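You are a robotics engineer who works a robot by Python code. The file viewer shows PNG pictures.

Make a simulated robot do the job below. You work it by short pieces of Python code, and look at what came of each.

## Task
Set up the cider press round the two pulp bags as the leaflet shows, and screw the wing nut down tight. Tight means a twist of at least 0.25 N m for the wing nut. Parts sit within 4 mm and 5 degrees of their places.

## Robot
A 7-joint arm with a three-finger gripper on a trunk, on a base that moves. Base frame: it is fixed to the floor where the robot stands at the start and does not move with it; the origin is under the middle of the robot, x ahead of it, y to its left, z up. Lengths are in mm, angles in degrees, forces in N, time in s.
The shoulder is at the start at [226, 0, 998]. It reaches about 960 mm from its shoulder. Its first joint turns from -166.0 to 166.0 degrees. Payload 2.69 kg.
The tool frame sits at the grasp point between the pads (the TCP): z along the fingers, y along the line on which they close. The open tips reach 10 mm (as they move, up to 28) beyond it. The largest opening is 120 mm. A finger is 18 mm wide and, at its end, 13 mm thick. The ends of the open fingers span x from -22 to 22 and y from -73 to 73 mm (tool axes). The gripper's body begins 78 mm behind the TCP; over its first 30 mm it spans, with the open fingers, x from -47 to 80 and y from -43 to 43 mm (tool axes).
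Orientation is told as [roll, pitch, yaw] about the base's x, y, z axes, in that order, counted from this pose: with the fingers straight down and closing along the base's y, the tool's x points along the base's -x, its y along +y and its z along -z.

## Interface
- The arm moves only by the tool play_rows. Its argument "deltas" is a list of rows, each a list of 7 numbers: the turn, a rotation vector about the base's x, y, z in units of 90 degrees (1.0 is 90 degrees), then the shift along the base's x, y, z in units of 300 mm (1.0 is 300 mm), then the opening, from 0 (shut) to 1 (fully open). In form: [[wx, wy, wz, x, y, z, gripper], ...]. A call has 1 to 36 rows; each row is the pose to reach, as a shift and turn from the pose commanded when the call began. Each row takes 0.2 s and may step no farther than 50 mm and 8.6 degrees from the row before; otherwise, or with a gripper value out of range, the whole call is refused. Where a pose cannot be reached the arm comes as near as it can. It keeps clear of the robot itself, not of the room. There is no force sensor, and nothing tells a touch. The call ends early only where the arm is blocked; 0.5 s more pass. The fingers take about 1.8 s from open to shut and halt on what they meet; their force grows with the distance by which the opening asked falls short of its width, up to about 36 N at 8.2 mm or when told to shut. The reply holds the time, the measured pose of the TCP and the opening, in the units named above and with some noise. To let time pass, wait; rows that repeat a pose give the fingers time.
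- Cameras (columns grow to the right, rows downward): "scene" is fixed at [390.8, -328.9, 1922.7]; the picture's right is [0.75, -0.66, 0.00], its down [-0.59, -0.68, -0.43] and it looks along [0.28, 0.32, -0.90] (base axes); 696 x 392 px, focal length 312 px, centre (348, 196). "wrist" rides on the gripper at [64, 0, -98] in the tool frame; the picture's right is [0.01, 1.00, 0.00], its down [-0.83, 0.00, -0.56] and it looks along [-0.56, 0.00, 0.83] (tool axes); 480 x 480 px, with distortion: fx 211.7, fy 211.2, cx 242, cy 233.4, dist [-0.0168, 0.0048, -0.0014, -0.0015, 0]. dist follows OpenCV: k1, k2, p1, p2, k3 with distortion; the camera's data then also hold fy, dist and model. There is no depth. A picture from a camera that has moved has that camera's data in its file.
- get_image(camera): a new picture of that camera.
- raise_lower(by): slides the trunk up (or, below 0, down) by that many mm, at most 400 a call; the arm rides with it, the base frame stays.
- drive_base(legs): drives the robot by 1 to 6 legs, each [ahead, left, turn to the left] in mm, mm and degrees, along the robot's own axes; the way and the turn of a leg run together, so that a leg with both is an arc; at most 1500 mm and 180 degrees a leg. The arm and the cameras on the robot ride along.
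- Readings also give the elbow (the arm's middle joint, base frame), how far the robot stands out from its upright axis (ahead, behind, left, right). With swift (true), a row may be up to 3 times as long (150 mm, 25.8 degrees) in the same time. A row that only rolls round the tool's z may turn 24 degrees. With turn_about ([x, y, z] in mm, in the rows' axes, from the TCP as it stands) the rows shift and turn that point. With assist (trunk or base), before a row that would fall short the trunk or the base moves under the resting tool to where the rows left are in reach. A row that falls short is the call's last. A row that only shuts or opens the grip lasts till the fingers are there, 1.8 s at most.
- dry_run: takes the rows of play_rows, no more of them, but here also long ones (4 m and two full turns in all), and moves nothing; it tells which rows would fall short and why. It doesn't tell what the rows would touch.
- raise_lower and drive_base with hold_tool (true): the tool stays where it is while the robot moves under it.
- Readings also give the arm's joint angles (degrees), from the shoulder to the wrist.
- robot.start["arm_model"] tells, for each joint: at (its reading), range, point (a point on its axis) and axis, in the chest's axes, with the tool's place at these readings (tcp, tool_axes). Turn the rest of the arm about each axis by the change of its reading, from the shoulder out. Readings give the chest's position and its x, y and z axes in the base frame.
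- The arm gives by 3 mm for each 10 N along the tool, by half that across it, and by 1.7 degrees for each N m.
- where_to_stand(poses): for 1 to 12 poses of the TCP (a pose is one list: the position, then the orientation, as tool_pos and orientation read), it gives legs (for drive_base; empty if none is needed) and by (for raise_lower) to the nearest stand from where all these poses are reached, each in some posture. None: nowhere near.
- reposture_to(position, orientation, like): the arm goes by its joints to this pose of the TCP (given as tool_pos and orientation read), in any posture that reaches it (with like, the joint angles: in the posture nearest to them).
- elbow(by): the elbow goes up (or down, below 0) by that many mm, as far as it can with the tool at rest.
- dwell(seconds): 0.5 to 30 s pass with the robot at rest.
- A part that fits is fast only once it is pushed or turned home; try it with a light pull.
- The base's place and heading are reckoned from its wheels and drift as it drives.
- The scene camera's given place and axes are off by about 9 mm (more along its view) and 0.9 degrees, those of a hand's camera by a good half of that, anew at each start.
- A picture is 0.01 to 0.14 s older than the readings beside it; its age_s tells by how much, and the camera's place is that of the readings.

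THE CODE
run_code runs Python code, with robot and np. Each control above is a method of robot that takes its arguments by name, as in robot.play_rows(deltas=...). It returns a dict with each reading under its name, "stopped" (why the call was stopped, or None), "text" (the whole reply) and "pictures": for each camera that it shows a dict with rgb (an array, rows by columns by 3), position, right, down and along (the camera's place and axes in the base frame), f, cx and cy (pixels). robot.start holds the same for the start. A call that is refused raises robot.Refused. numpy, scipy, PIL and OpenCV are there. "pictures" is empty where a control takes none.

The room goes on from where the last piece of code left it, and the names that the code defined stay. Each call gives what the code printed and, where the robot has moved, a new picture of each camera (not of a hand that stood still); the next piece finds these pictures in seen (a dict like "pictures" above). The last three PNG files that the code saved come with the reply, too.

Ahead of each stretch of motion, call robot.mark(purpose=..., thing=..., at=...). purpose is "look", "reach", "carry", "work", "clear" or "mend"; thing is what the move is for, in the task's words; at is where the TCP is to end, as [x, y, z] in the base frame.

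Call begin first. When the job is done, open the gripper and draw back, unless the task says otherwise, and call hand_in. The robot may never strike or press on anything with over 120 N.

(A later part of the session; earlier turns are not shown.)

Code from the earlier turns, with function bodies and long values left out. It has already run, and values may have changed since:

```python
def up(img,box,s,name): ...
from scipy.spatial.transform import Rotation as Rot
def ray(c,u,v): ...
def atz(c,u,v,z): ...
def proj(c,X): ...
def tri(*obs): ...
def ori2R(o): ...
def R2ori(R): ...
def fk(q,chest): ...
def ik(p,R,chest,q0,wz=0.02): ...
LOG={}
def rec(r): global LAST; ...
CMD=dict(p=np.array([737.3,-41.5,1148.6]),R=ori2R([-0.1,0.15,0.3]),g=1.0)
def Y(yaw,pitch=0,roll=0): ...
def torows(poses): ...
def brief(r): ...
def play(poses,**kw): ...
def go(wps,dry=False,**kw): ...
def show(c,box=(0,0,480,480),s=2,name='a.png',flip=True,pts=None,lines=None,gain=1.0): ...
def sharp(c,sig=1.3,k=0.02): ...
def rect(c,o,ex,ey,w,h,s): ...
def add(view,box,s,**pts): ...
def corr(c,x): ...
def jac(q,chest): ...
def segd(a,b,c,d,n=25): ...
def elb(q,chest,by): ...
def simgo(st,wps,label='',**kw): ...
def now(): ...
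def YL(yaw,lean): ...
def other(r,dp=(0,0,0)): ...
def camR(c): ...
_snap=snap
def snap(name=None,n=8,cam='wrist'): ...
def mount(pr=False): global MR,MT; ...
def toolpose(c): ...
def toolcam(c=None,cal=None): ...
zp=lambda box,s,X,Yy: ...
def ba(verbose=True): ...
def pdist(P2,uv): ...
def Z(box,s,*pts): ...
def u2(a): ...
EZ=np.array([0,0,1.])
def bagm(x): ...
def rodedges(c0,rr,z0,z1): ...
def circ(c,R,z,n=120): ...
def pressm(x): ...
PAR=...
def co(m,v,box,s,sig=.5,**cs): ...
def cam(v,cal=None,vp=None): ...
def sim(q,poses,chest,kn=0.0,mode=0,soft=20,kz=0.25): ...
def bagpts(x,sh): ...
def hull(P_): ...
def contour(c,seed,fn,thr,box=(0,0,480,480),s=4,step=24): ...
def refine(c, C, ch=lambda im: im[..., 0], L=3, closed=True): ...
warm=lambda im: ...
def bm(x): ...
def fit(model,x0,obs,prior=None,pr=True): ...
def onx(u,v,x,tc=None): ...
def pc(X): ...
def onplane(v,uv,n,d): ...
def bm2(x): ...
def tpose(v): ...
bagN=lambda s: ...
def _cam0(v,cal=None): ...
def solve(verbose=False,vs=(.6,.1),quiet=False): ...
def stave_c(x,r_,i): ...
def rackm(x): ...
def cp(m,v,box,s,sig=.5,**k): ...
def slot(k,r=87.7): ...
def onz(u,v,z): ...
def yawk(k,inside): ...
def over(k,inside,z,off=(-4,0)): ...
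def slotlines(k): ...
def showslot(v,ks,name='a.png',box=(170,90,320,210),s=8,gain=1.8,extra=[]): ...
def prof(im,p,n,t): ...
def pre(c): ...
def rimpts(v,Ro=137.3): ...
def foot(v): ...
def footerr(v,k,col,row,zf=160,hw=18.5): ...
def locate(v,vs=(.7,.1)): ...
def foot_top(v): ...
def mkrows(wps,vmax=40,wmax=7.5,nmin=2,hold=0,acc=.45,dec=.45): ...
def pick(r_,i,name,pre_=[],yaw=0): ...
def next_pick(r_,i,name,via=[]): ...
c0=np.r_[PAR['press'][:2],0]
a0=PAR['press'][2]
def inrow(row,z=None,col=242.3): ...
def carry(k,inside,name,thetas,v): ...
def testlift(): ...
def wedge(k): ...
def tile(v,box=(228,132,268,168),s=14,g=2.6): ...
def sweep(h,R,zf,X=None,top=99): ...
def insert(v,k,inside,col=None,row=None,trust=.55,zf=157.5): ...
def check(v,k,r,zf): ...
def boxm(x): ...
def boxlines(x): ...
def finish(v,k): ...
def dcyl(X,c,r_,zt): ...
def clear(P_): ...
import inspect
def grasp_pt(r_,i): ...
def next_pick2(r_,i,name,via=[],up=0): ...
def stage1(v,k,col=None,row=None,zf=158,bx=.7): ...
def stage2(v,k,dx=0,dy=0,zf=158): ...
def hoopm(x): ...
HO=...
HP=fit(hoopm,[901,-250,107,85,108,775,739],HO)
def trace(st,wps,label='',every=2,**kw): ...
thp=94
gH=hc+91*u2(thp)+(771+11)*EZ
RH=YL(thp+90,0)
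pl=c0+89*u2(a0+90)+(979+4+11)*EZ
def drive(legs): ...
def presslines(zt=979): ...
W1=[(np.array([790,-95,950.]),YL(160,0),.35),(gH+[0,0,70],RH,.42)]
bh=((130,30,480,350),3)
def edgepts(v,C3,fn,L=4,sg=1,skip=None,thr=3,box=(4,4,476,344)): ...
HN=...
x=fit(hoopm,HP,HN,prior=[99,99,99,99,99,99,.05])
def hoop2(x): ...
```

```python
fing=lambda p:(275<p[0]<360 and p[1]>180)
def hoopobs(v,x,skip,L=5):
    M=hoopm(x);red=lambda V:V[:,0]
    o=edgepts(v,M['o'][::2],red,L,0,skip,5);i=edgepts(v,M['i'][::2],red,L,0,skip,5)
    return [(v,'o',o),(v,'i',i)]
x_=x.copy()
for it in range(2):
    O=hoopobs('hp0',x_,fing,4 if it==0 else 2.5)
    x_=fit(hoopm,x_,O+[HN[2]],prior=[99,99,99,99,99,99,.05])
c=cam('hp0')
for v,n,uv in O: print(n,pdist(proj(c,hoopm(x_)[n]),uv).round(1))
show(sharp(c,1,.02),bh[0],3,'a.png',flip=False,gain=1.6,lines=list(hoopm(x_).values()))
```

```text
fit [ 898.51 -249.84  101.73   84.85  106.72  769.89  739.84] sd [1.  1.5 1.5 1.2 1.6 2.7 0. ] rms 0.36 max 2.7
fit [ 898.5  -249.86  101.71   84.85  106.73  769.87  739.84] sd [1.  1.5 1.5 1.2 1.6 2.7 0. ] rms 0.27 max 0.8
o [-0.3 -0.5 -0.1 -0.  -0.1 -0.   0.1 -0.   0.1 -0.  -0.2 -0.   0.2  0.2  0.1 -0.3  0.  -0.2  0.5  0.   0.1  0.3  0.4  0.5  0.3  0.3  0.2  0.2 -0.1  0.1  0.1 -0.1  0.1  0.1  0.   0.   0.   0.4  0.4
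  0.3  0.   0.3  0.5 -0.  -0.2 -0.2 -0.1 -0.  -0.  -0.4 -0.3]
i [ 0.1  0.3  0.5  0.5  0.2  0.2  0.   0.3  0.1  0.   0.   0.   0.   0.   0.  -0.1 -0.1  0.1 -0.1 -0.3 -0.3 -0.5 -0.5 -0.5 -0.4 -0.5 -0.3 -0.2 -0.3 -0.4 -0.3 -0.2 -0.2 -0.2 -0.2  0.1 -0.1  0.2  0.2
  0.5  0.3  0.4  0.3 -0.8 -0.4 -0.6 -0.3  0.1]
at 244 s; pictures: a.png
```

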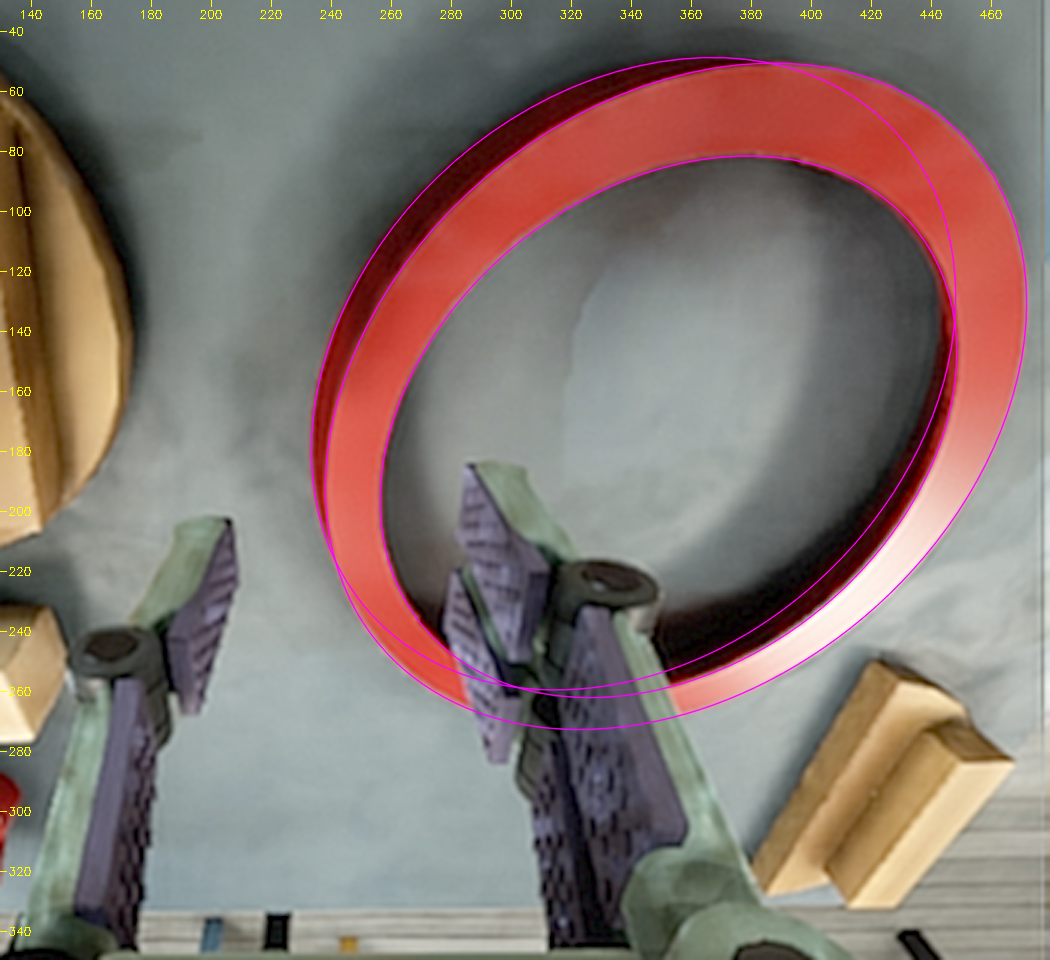

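```python
HPn=x_.copy();hc=np.array([HPn[0],HPn[1],0])
gH=hc+91.8*u2(thp)+782*EZ;bH=np.array([2.0,2.2,-2.6]);gc=gH-bH
robot.mark(purpose='reach',thing='hoop',at=gH.round().tolist())
r=play(mkrows([(gc+[0,0,22],RH,.36),(gc,RH,.30)],vmax=26)+[(gc,RH,0.0)])
snap('hp1',6);print(r['width'])
assert 16<r['width']<24
robot.mark(purpose='carry',thing='hoop',at=pl.round().tolist())
r=go([(gc+[0,0,22],)],vmax=10)
snap('hp2',8)
def hoopT(x):
    # hoop in the tool frame: centre x,y, top z, tilts
    Rt=Rot.from_rotvec(np.radians([x[3],x[4],0])).as_matrix();c=np.array(x[:3])
    f=lambda R_,dz:(Rt@(circ([0,0],R_,dz)).T).T+c
    return dict(o=f(101.7,0),i=f(84.85,0),b=f(106.7,30))
def fit_hoopT(v,x0,skip=lambda p:(195<p[0]<325 and p[1]>175)):
    tc=toolcam(v);im=pre(LOG[v]);x=np.array(x0,float)
    for L in(8,4,2.5):
        O=[]
        for n in 'oi':
            P2=proj(tc,hoopT(x)[n][::2]);T=np.gradient(P2,axis=0);t=np.arange(-L,L+.01,.1);out=[]
            for p,tt in zip(P2,T):
                if not(5<p[0]<474 and 5<p[1]<342) or skip(p): continue
                nn=np.array([tt[1],-tt[0]]);nn/=np.linalg.norm(nn);V=prof(im,p,nn,t);g=np.abs(np.gradient(V[:,0]-.3*V[:,1]))*10;i=g.argmax()
                if g[i]>5 and 1<i<len(t)-2: out.append(p+nn*t[i])
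            O.append((tc,n,np.array(out)))
        x=fit(hoopT,x,O,pr=L<3)
    return x
HT1=fit_hoopT('hp1',[0,91.8,12,0,0]);HT2=fit_hoopT('hp2',HT1)
tc=toolcam('hp2');show(sharp(tc,1,.02),(130,0,480,350),3,'a.png',flip=False,lines=list(hoopT(HT2).values()),gain=1.4)
```

```text
t 246.0 pos [892.2, -158.7, 782.8] ori [-0.5, -0.1, -176.0] w 19.3 q [-24.5, 99.3, 100.9, 87.7, 80.2, 80.1, -64.9] elb [690.2, 131.7, 1077.2] chestz 1024.3 stop None
  cmd [ 890.1 -160.5  784.6] [   0.    0. -176.] err [ 2.1  1.8 -1.8]
19.3
t 247.1 pos [891.3, -159.3, 805.0] ori [-0.3, -0.1, -176.2] w 19.3 q [-24.9, 100.9, 99.3, 87.9, 78.6, 81.6, -64.4] elb [686.2, 133.1, 1085.2] chestz 1024.3 stop None
  cmd [ 890.1 -160.5  806.6] [   0.    0. -176.] err [ 1.2  1.2 -1.6]
fit [-0.08 93.61 12.46 -0.71 -0.59] sd [0.1 0.3 0.4 0.2 0.2] rms 0.31 max 0.9
fit [-0.04 93.69 12.21 -0.73 -0.57] sd [0.1 0.3 0.3 0.2 0.2] rms 0.43 max 1.1
at 247 s; pictures: scene, wrist, a.png
```

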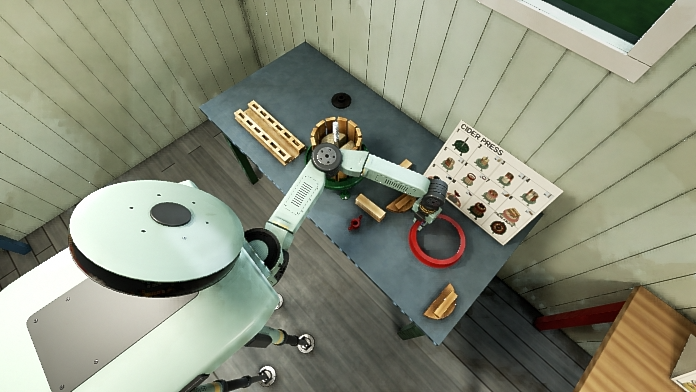

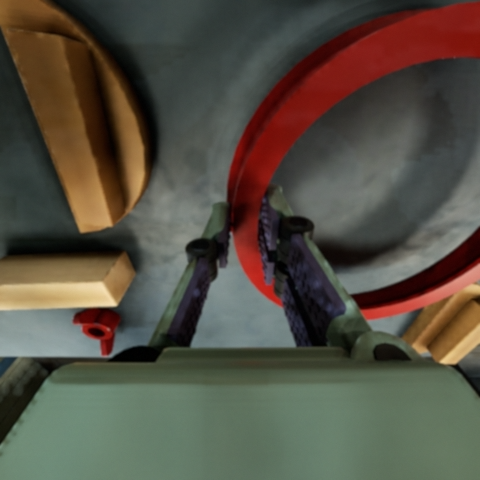

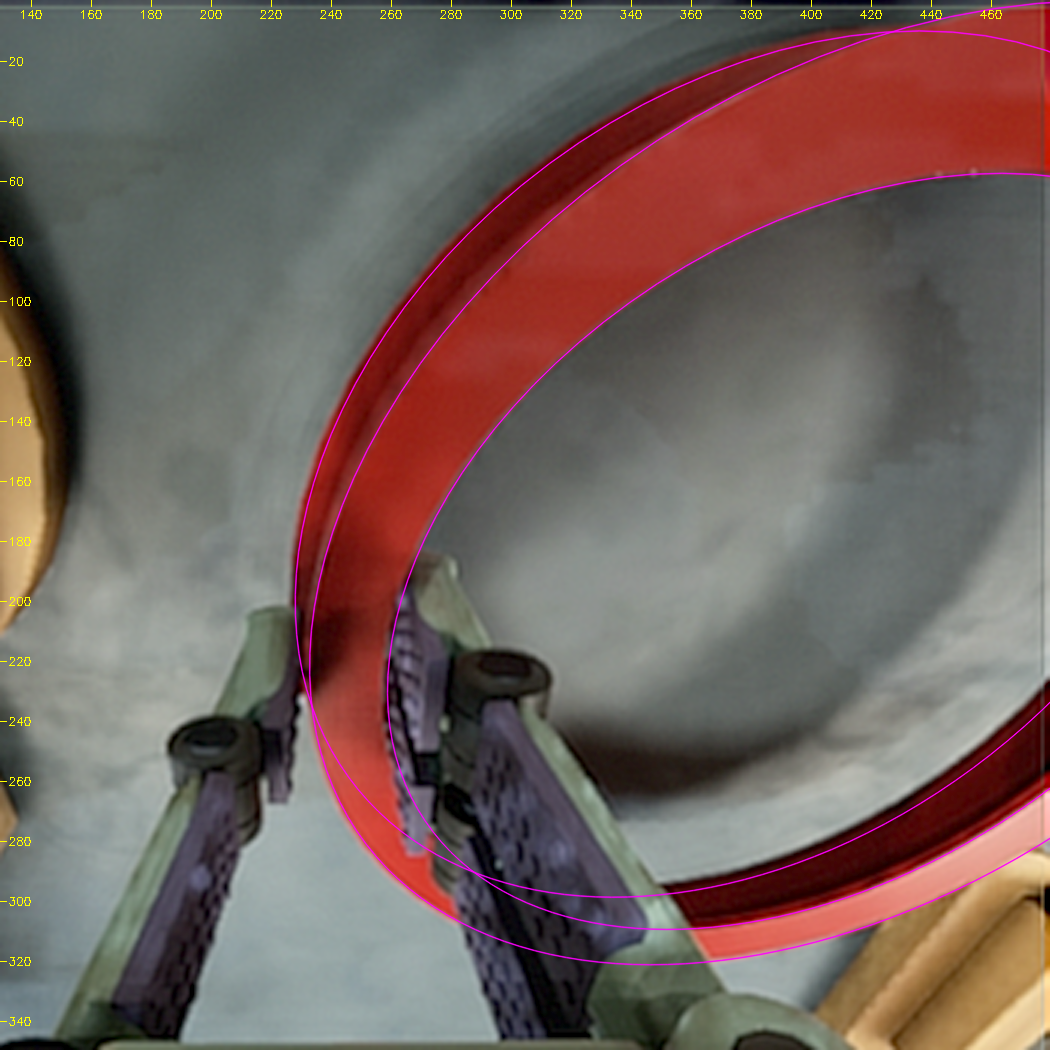

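```python
c0_old=c0.copy();cE=c0+[-3.5,-3.3,0]
Rpl=YL(a0+180,0);pl=cE+93.7*u2(a0+90)-[0.5,1.5,0]
W2=[(gc+[0,6,80],),(np.array([865,-20,1020.]),),(np.array([838,170,1104.]),),(pl+[3,-45,1109],Rpl),(pl+[0,-3,1088],Rpl),(pl+[0,0,1038],Rpl)]
simgo(now(),W2,'carry',vmax=32,acc=.25,dec=.3)
ps=mkrows(W2,vmax=32,acc=.25,dec=.3);print([p_[0].round(0).tolist() for p_ in ps])
go(W2,dry=True,vmax=32,acc=.25,dec=.3)
```

```text
carry 26 rows q [-76. 113.  82.  72.  70. 104.  -5.] elb [ 467.  320. 1172.] minclear 74 minelbz 1092 short 0.0 margin [ 88.   6.  48.  58.  86.   4. 107.]
[[890.0, -160.0, 813.0], [890.0, -160.0, 827.0], [890.0, -157.0, 849.0], [890.0, -151.0, 878.0], [888.0, -138.0, 906.0], [884.0, -121.0, 931.0], [880.0, -100.0, 954.0], [876.0, -78.0, 975.0], [871.0, -54.0, 995.0], [867.0, -29.0, 1014.0], [862.0, -4.0, 1031.0], [859.0, 22.0, 1048.0], [855.0, 49.0, 1063.0], [851.0, 77.0, 1077.0], [847.0, 105.0, 1089.0], [843.0, 135.0, 1098.0], [839.0, 165.0, 1104.0], [834.0, 196.0, 1106.0], [828.0, 227.0, 1107.0], [822.0, 257.0, 1108.0], [818.0, 288.0, 1109.0], [815.0, 319.0, 1106.0], [813.0, 344.0, 1088.0], [813.0, 346.0, 1062.0], [813.0, 347.0, 1045.0], [813.0, 347.0, 1038.0]]
26 rows
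every row is in reach
at 247 s; pictures: scene, wrist
```

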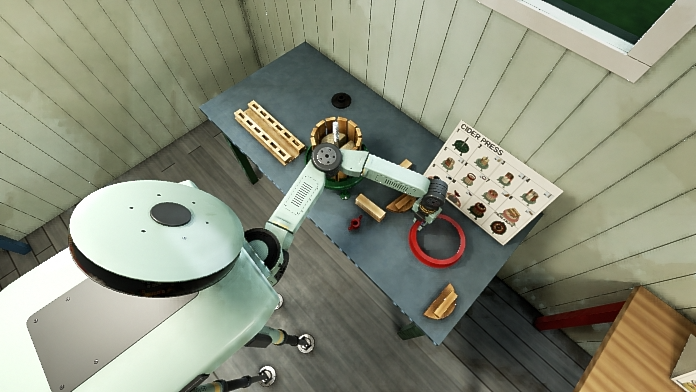

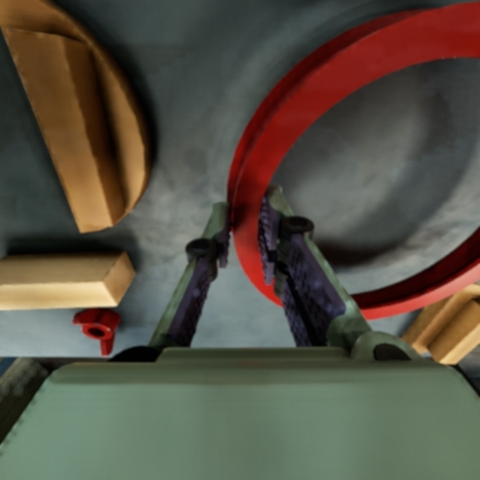

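```python
W2=[(gc+[0,6,80],),(np.array([865,-20,1022.]),),(np.array([838,170,1111.]),),(pl+[3,-45,1115],Rpl),(pl+[0,-3,1090],Rpl),(pl+[0,0,1039],Rpl)]
ps=mkrows(W2,vmax=32,acc=.25,dec=.3)
d=robot.dry_run(deltas=torows(ps))['text'];print(d);assert 'every row' in d
r=play(ps);print(r['width'])
snap('hp3',10)
HT3=fit_hoopT('hp3',HT2)
c0=cE.copy()
show(sharp(cam('hp3'),1,.02),(130,0,480,350),3,'a.png',flip=False,lines=presslines(),gain=1.4)
```

```text
every row is in reach
t 252.8 pos [814.6, 347.3, 1036.7] ori [-0.2, -0.2, -176.1] w 19.3 q [-74.0, 110.3, 77.7, 72.1, 73.7, 107.4, -6.0] elb [473.5, 325.4, 1159.6] chestz 1024.3 stop None
  cmd [ 813.4  346.7 1039. ] [   0.     0.  -176.2] err [ 1.2  0.6 -2.3]
19.3
fit [-0.25 93.51 12.3  -0.76 -0.61] sd [0.1 0.2 0.3 0.2 0.2] rms 0.37 max 1.1
at 253 s; pictures: scene, wrist, a.png
```

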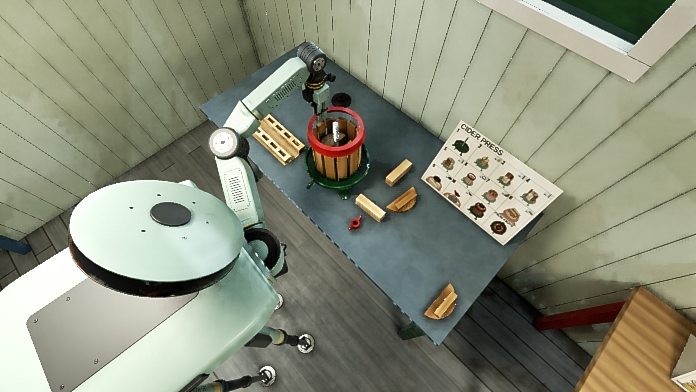

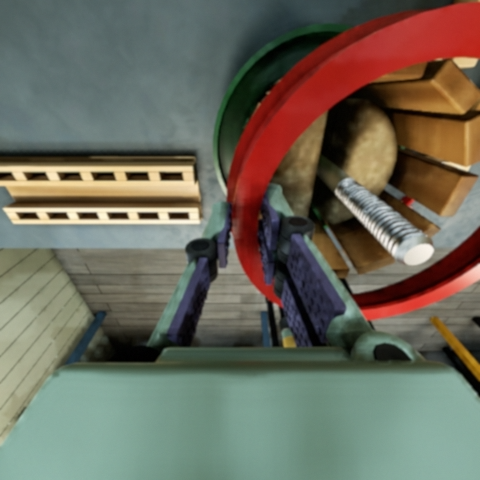

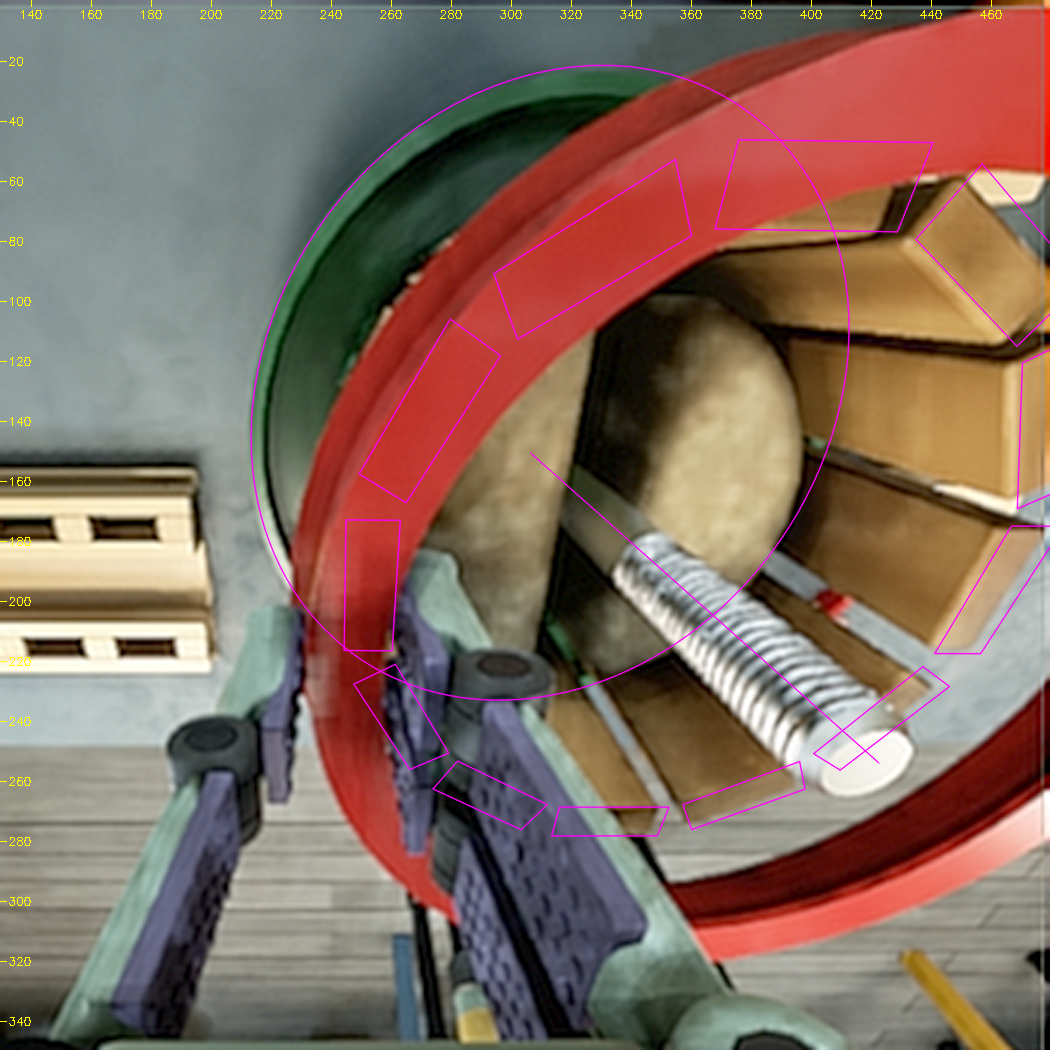

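```python
bs=((380,200,450,280),12)
show(sharp(cam('hp3'),1,.02),bs[0],12,'a.png',flip=False,lines=[circ(c0,7.5,1054),circ(c0,9.8,1050)],gain=1)
show(sharp(cam('st'),1,.02),(35,255,105,310),12,'b.png',flip=False,lines=[circ(c0_old,7.5,1054),circ(c0_old,9.8,1050)],gain=1)
show(sharp(cam('k4d'),1,.02),(222,12,268,48),18,'c.png',flip=False,lines=[circ(c0_old,7.5,1054),circ(c0_old,9.8,1050)],gain=1)
```

```text
at 253 s; pictures: a.png, b.png, c.png
```

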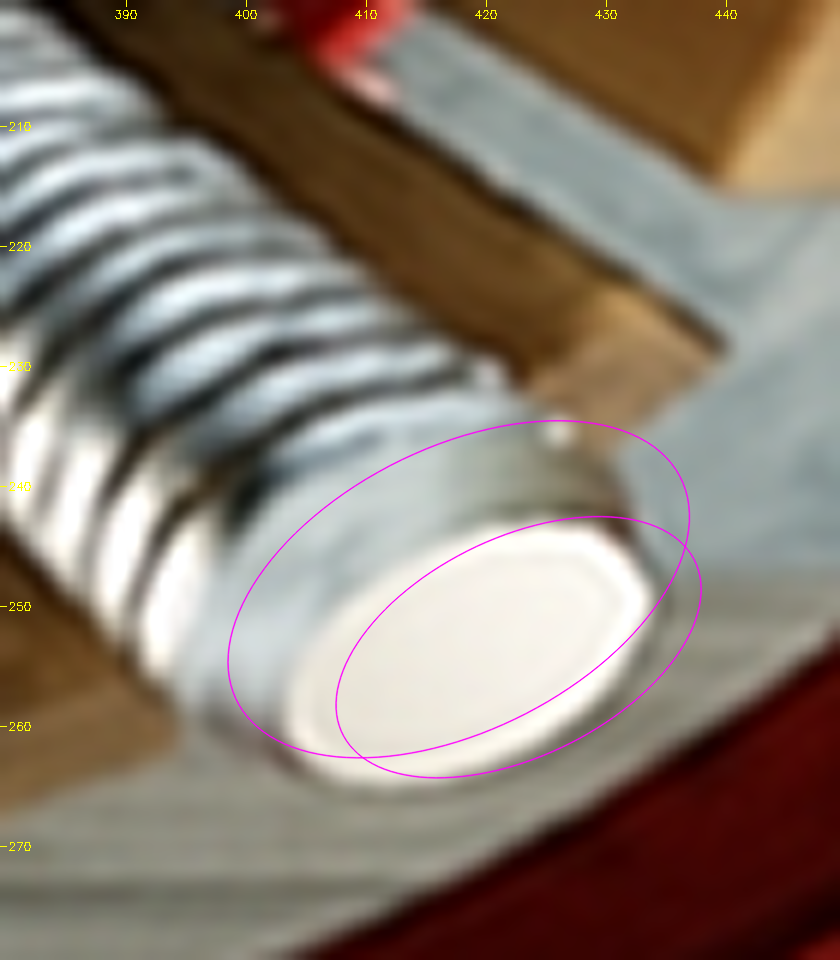

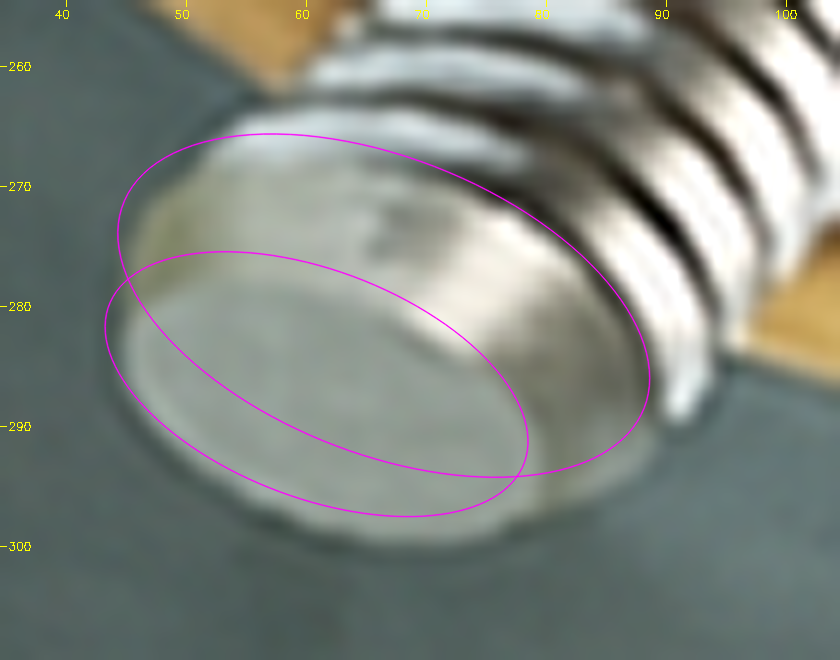

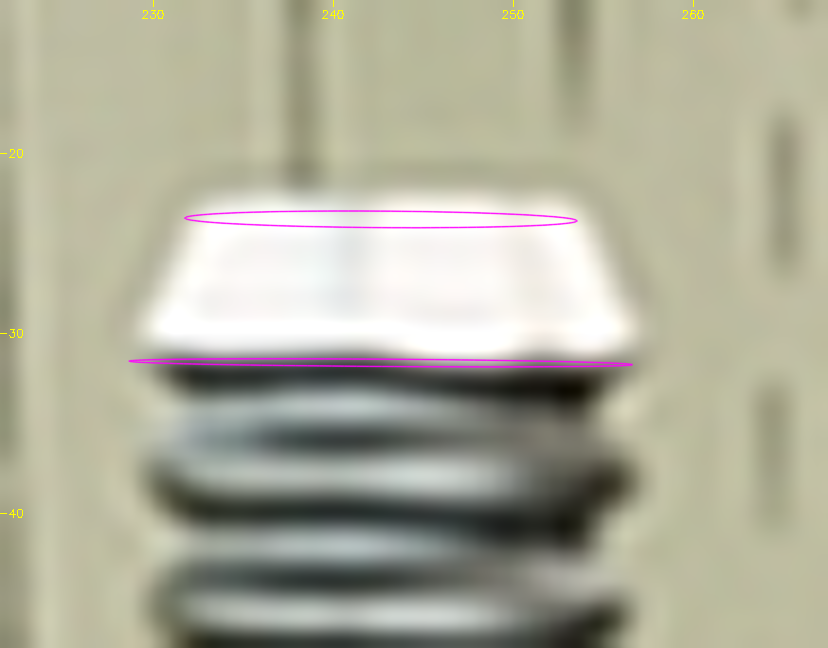

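```python
def pressm(x):
    c=np.array([x[0],x[1],0]);a=x[2];dz=x[3];M=dict(rim=circ(c,136.8,826.4+dz),top=c+(1054.5+dz)*EZ)
    for k in range(12):
        uu=u2(a+30*k);tt=u2(a+30*k+90);s=c+87.5*uu+(978.5+dz)*EZ
        M['in%d'%k]=np.linspace(s-6.8*uu-19*tt,s-6.8*uu+19*tt,4);M['out%d'%k]=np.linspace(s+6.8*uu-19*tt,s+6.8*uu+19*tt,4);M['c%d'%k]=s
    return M
PAR_old={k:v.copy() for k,v in PAR.items()}
PAR['press'][:2]=c0[:2]
rp=rimpts('hp3',136.8);print(len(rp))
O=[('hp3','rim',rp),('hp3','top',zp(bs[0],12,470,653)),
('hp3','in0',Z(*bh,(800,246),(880,238))),('hp3','in11',Z(*bh,(930,270),(980,322))),('hp3','in10',Z(*bh,(1010,380),(1008,480))),('hp3','in9',Z(*bh,(990,548),(945,620))),('hp3','out9',Z(*bh,(1030,560),(985,630))),('hp3','out7',Z(*bh,(710,823),(790,797))),('hp3','out6',Z(*bh,(620,836),(650,836)))]
xp=fit(pressm,[c0[0],c0[1],a0,0],O,prior=[9,9,.5,1])
xp2=fit(pressm,[c0[0],c0[1],a0,0],O[:2],prior=[9,9,.5,1])
p,R=tpose('hp3');hcw=p+R@HT3[:3];print('hoop centre',hcw.round(1),'tool',p.round(1),R2ori(R).round(2))
M=pressm(xp)
show(sharp(cam('hp3'),1,.02),(130,0,480,350),3,'a.png',flip=False,lines=[v for v in M.values() if v.ndim==2],gain=1.4)
```

```text
28
fit [811.99 261.32   1.88  17.45] sd [1.4 1.3 2.2 1.1] rms 8.88 max 35.5
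fit [819.3  255.98   3.78  -1.17] sd [0.1 0.2 0.5 0.3] rms 0.58 max 1.8
hoop centre [ 819.7  256.  1024.9] tool [ 813.6  349.3 1037.3] [  -0.11   -0.11 -176.05]
at 253 s; pictures: a.png
```

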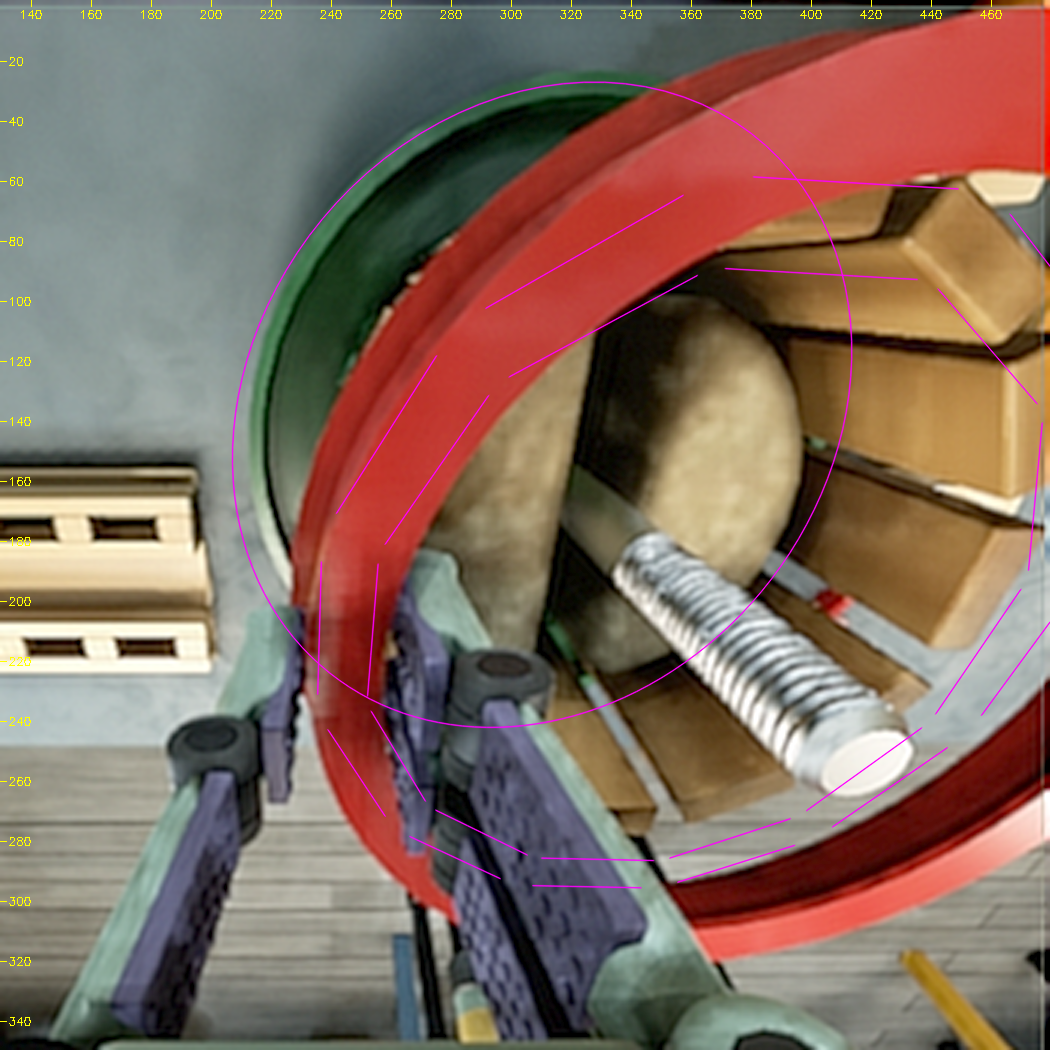

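```python
bh0=((130,0,480,350),3)
O=[('hp3','rim',rp),('hp3','top',zp(bs[0],12,470,653)),
('hp3','in0',Z(*bh0,(800,246),(880,238))),('hp3','in11',Z(*bh0,(930,270),(980,322))),('hp3','in10',Z(*bh0,(1010,380),(1008,480))),('hp3','in9',Z(*bh0,(990,548),(945,620))),('hp3','out9',Z(*bh0,(1030,560),(985,630))),('hp3','out7',Z(*bh0,(710,823),(790,797))),('hp3','out6',Z(*bh0,(620,836),(650,836)))]
xp=fit(pressm,[c0[0],c0[1],a0,0],O,prior=[9,9,.5,1])
M=pressm(xp);c=cam('hp3')
for o in O[2:]: print(o[1],pdist(proj(c,M[o[1]]),o[2]).round(1))
show(sharp(cam('hp3'),1,.02),(130,0,480,350),3,'a.png',flip=False,lines=[v for v in M.values() if v.ndim==2],gain=1.4)
```

```text
fit [819.1  256.07   3.6   -0.44] sd [0.1 0.2 0.4 0.2] rms 0.78 max 3.2
in0 [-3.2 -0. ]
in11 [0.5 0.7]
in10 [-0.1  0.2]
in9 [ 0.1 -0.4]
out9 [-0.3 -0.3]
out7 [0.9 1.7]
out6 [0.3 0.3]
at 253 s; pictures: a.png
```

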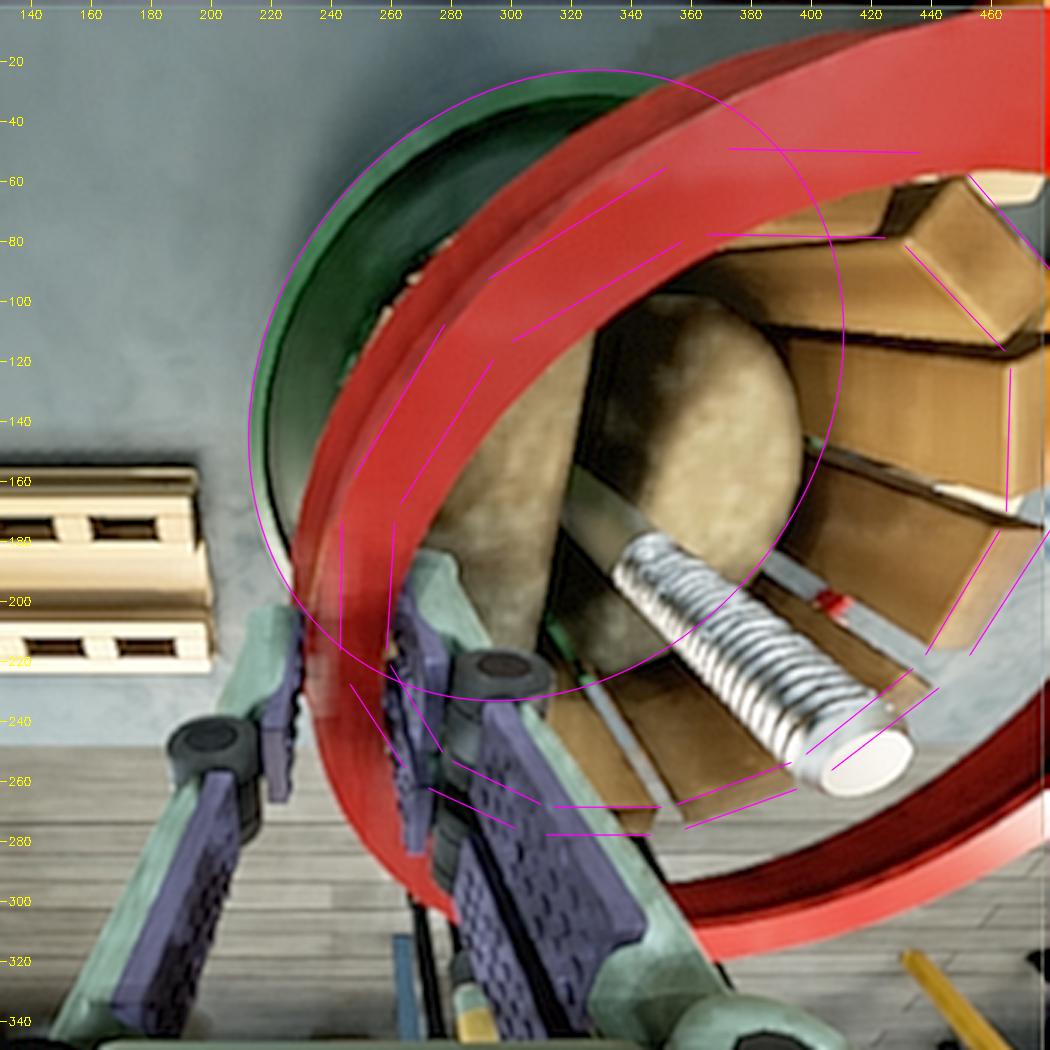

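```python
c0=np.array([819.2,256.0,0]);a0=3.7;PAR['press'][:3]=[819.2,256.0,3.7]
Rt=lambda a:Rot.from_rotvec(np.radians(a)*u2(a0)).as_matrix()@Rpl
h=CMD['p']+[-0.5,0,0];h[2]=0
r=go([(h+[0,-.4,1024],Rt(1.2)),(h+[0,-1.2,1008.8],Rt(2.8))],vmax=9)
snap('hp4',10);HT4=fit_hoopT('hp4',HT3)
p,R=tpose('hp4');print('hoop centre',(p+R@HT4[:3]).round(1),'tool',p.round(1),R2ori(R).round(2))
show(sharp(cam('hp4'),1,.02),(130,0,480,350),3,'a.png',flip=False,lines=[v for v in M.values() if v.ndim==2],gain=1.4)
```

```text
t 254.3 pos [814.4, 347.2, 1007.5] ori [-2.4, -0.1, -176.1] w 19.3 q [-75.3, 108.7, 79.4, 77.0, 76.1, 104.5, -8.0] elb [466.4, 330.1, 1148.3] chestz 1024.5 stop None
  cmd [ 812.9  345.5 1008.8] [  -2.8    0.  -176.2] err [ 1.5  1.7 -1.3]
fit [ 0.06 94.77 13.34 -3.62  0.07] sd [0.2 0.4 0.5 0.3 0.4] rms 0.94 max 2.2
hoop centre [820.8 254.7 990.2] tool [ 814.3  348.6 1007.5] [  -2.41   -0.09 -176.05]
at 254 s; pictures: scene, wrist, a.png
```

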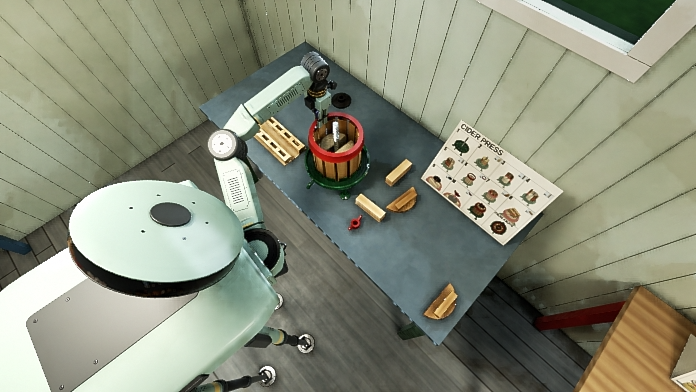

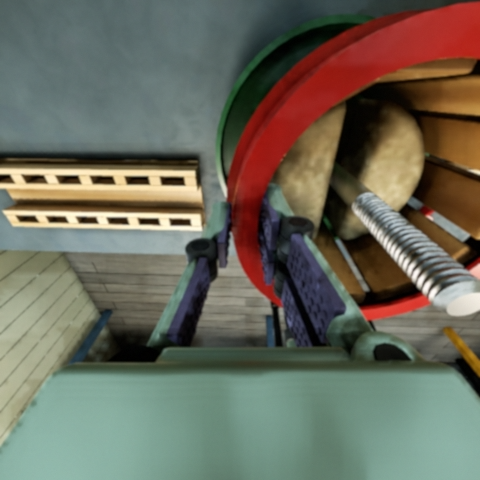

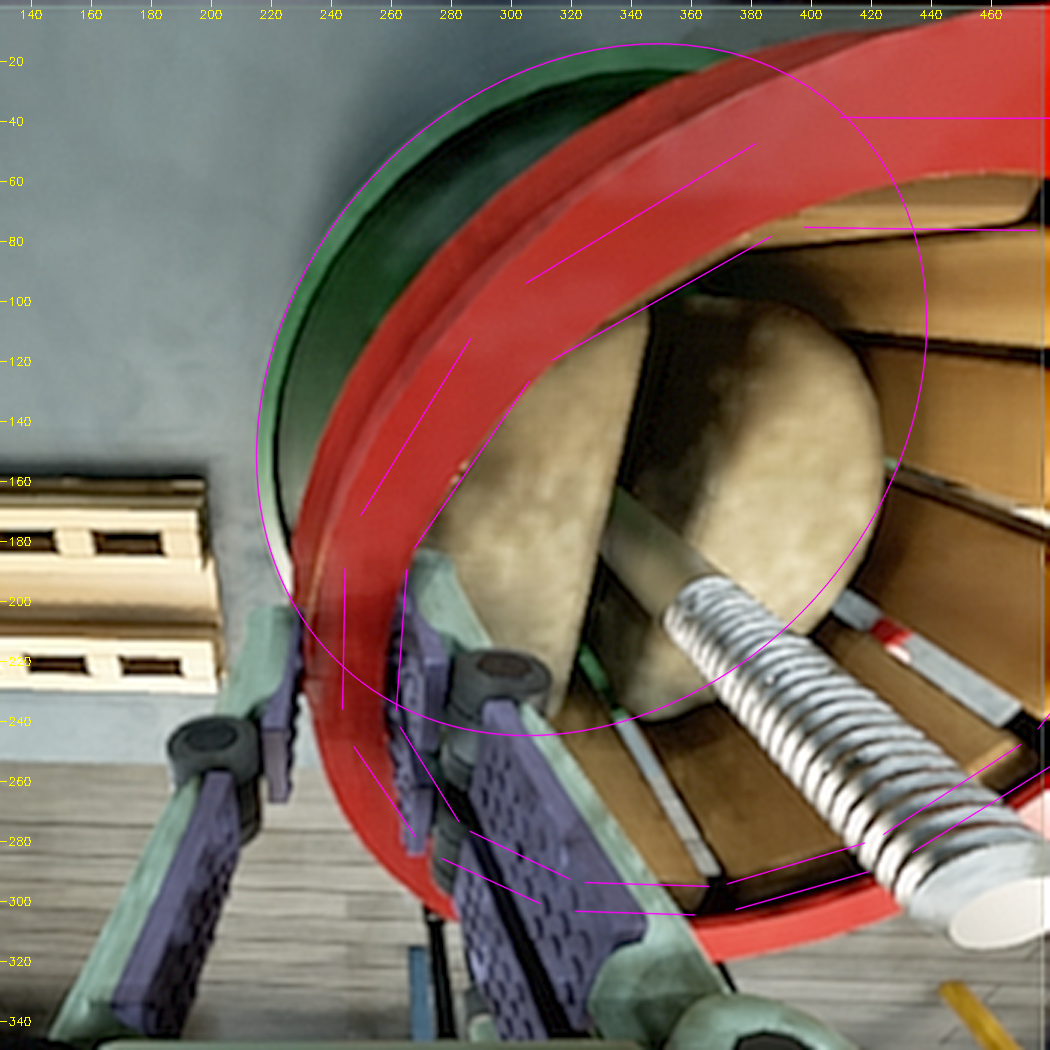

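```python
p0=CMD['p'].copy();Rc=CMD['R']
robot.mark(purpose='clear',thing='hoop',at=(p0+[0,0,45]).round().tolist())
r=play([(p0,Rc,.26),(p0+[0,0,12],Rc,.27),(p0+[0,-2,35],Rt(1),.29),(p0+[0,-4,48],Rpl,.30)])
snap('hp5',10)
Hs=np.r_[c0[:2],101.7,84.85,106.7,982.5,952.5]
show(sharp(cam('hp5'),1,.02),(130,0,480,350),3,'a.png',flip=False,lines=list(hoopm(Hs).values())[:2]+[M['rim']],gain=1.4)
```

```text
t 256.2 pos [814.2, 342.5, 1054.0] ori [0.0, 0.0, -176.1] w 35.6 q [-73.5, 111.7, 77.0, 71.0, 72.7, 108.6, -6.1] elb [476.8, 322.2, 1163.8] chestz 1024.3 stop None
  cmd [ 812.9  341.5 1056.8] [   0.     0.  -176.2] err [ 1.3  1.  -2.8]
at 256 s; pictures: scene, wrist, a.png
```

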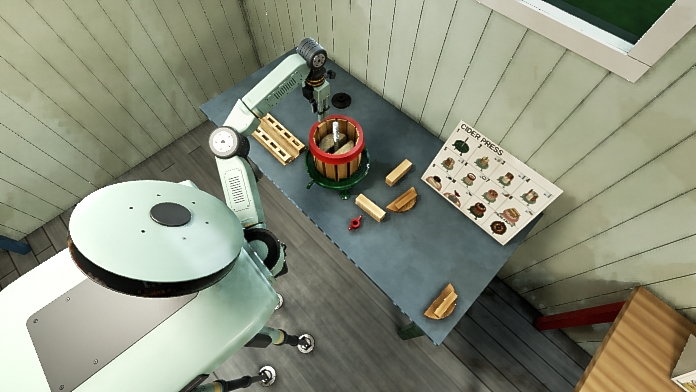

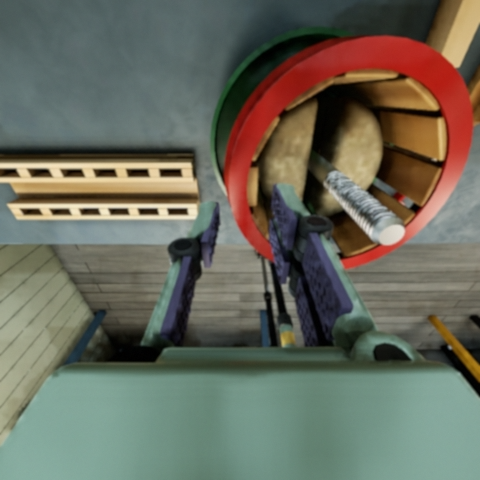

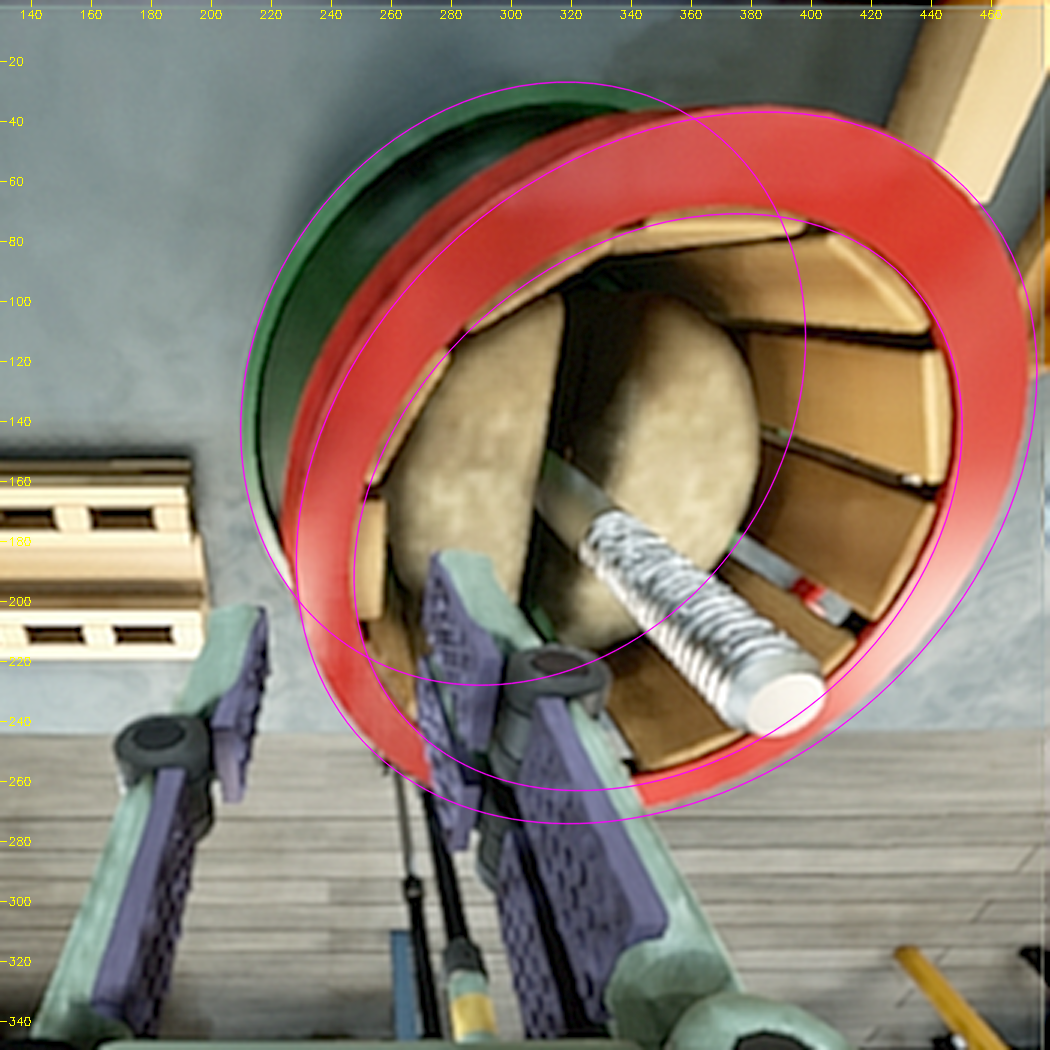

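```python
def hoopW(x):
    Rt_=Rot.from_rotvec(np.radians([x[3],x[4],0])).as_matrix();c=np.array(x[:3])
    f=lambda R_,dz:(Rt_@(circ([0,0],R_,dz)).T).T+c
    return dict(o=f(101.7,0),i=f(84.85,0))
xh=np.array([c0[0]+1,c0[1],981,0,0]);sk=lambda p:(268<p[0]<348 and p[1]>180) or (365<p[0]<410 and 210<p[1]<250)
for L in(4,2.5):
    Mh=hoopW(xh);fn=lambda V:V[:,0]-V[:,1]
    O=[('hp5',n,edgepts('hp5',Mh[n][::2],fn,L,0,sk,6)) for n in 'oi']
    xh=fit(hoopW,xh,O)
print('spindle top seen',atz(cam('hp5'),*zp(bh0[0],3,785,704),1054).round(1))
show(sharp(cam('hp0'),1,.02),(40,0,200,230),5,'a.png',flip=False,gain=1.4)
show(sharp(cam('hp2'),1,.02),(0,0,170,245),5,'b.png',flip=False,gain=1.4)
show(sharp(cam('hp0'),1,.02),(370,240,480,345),9,'c.png',flip=False,gain=1.2)
```

```text
fit [820.49 256.57 979.86  -0.13   0.12] sd [0.1 0.1 0.2 0.2 0.1] rms 0.58 max 2.0
fit [820.52 256.54 979.85  -0.13   0.11] sd [0.1 0.1 0.2 0.2 0.1] rms 0.59 max 2.2
spindle top seen [ 820.6  256.4 1054. ]
at 256 s; pictures: a.png, b.png, c.png
```

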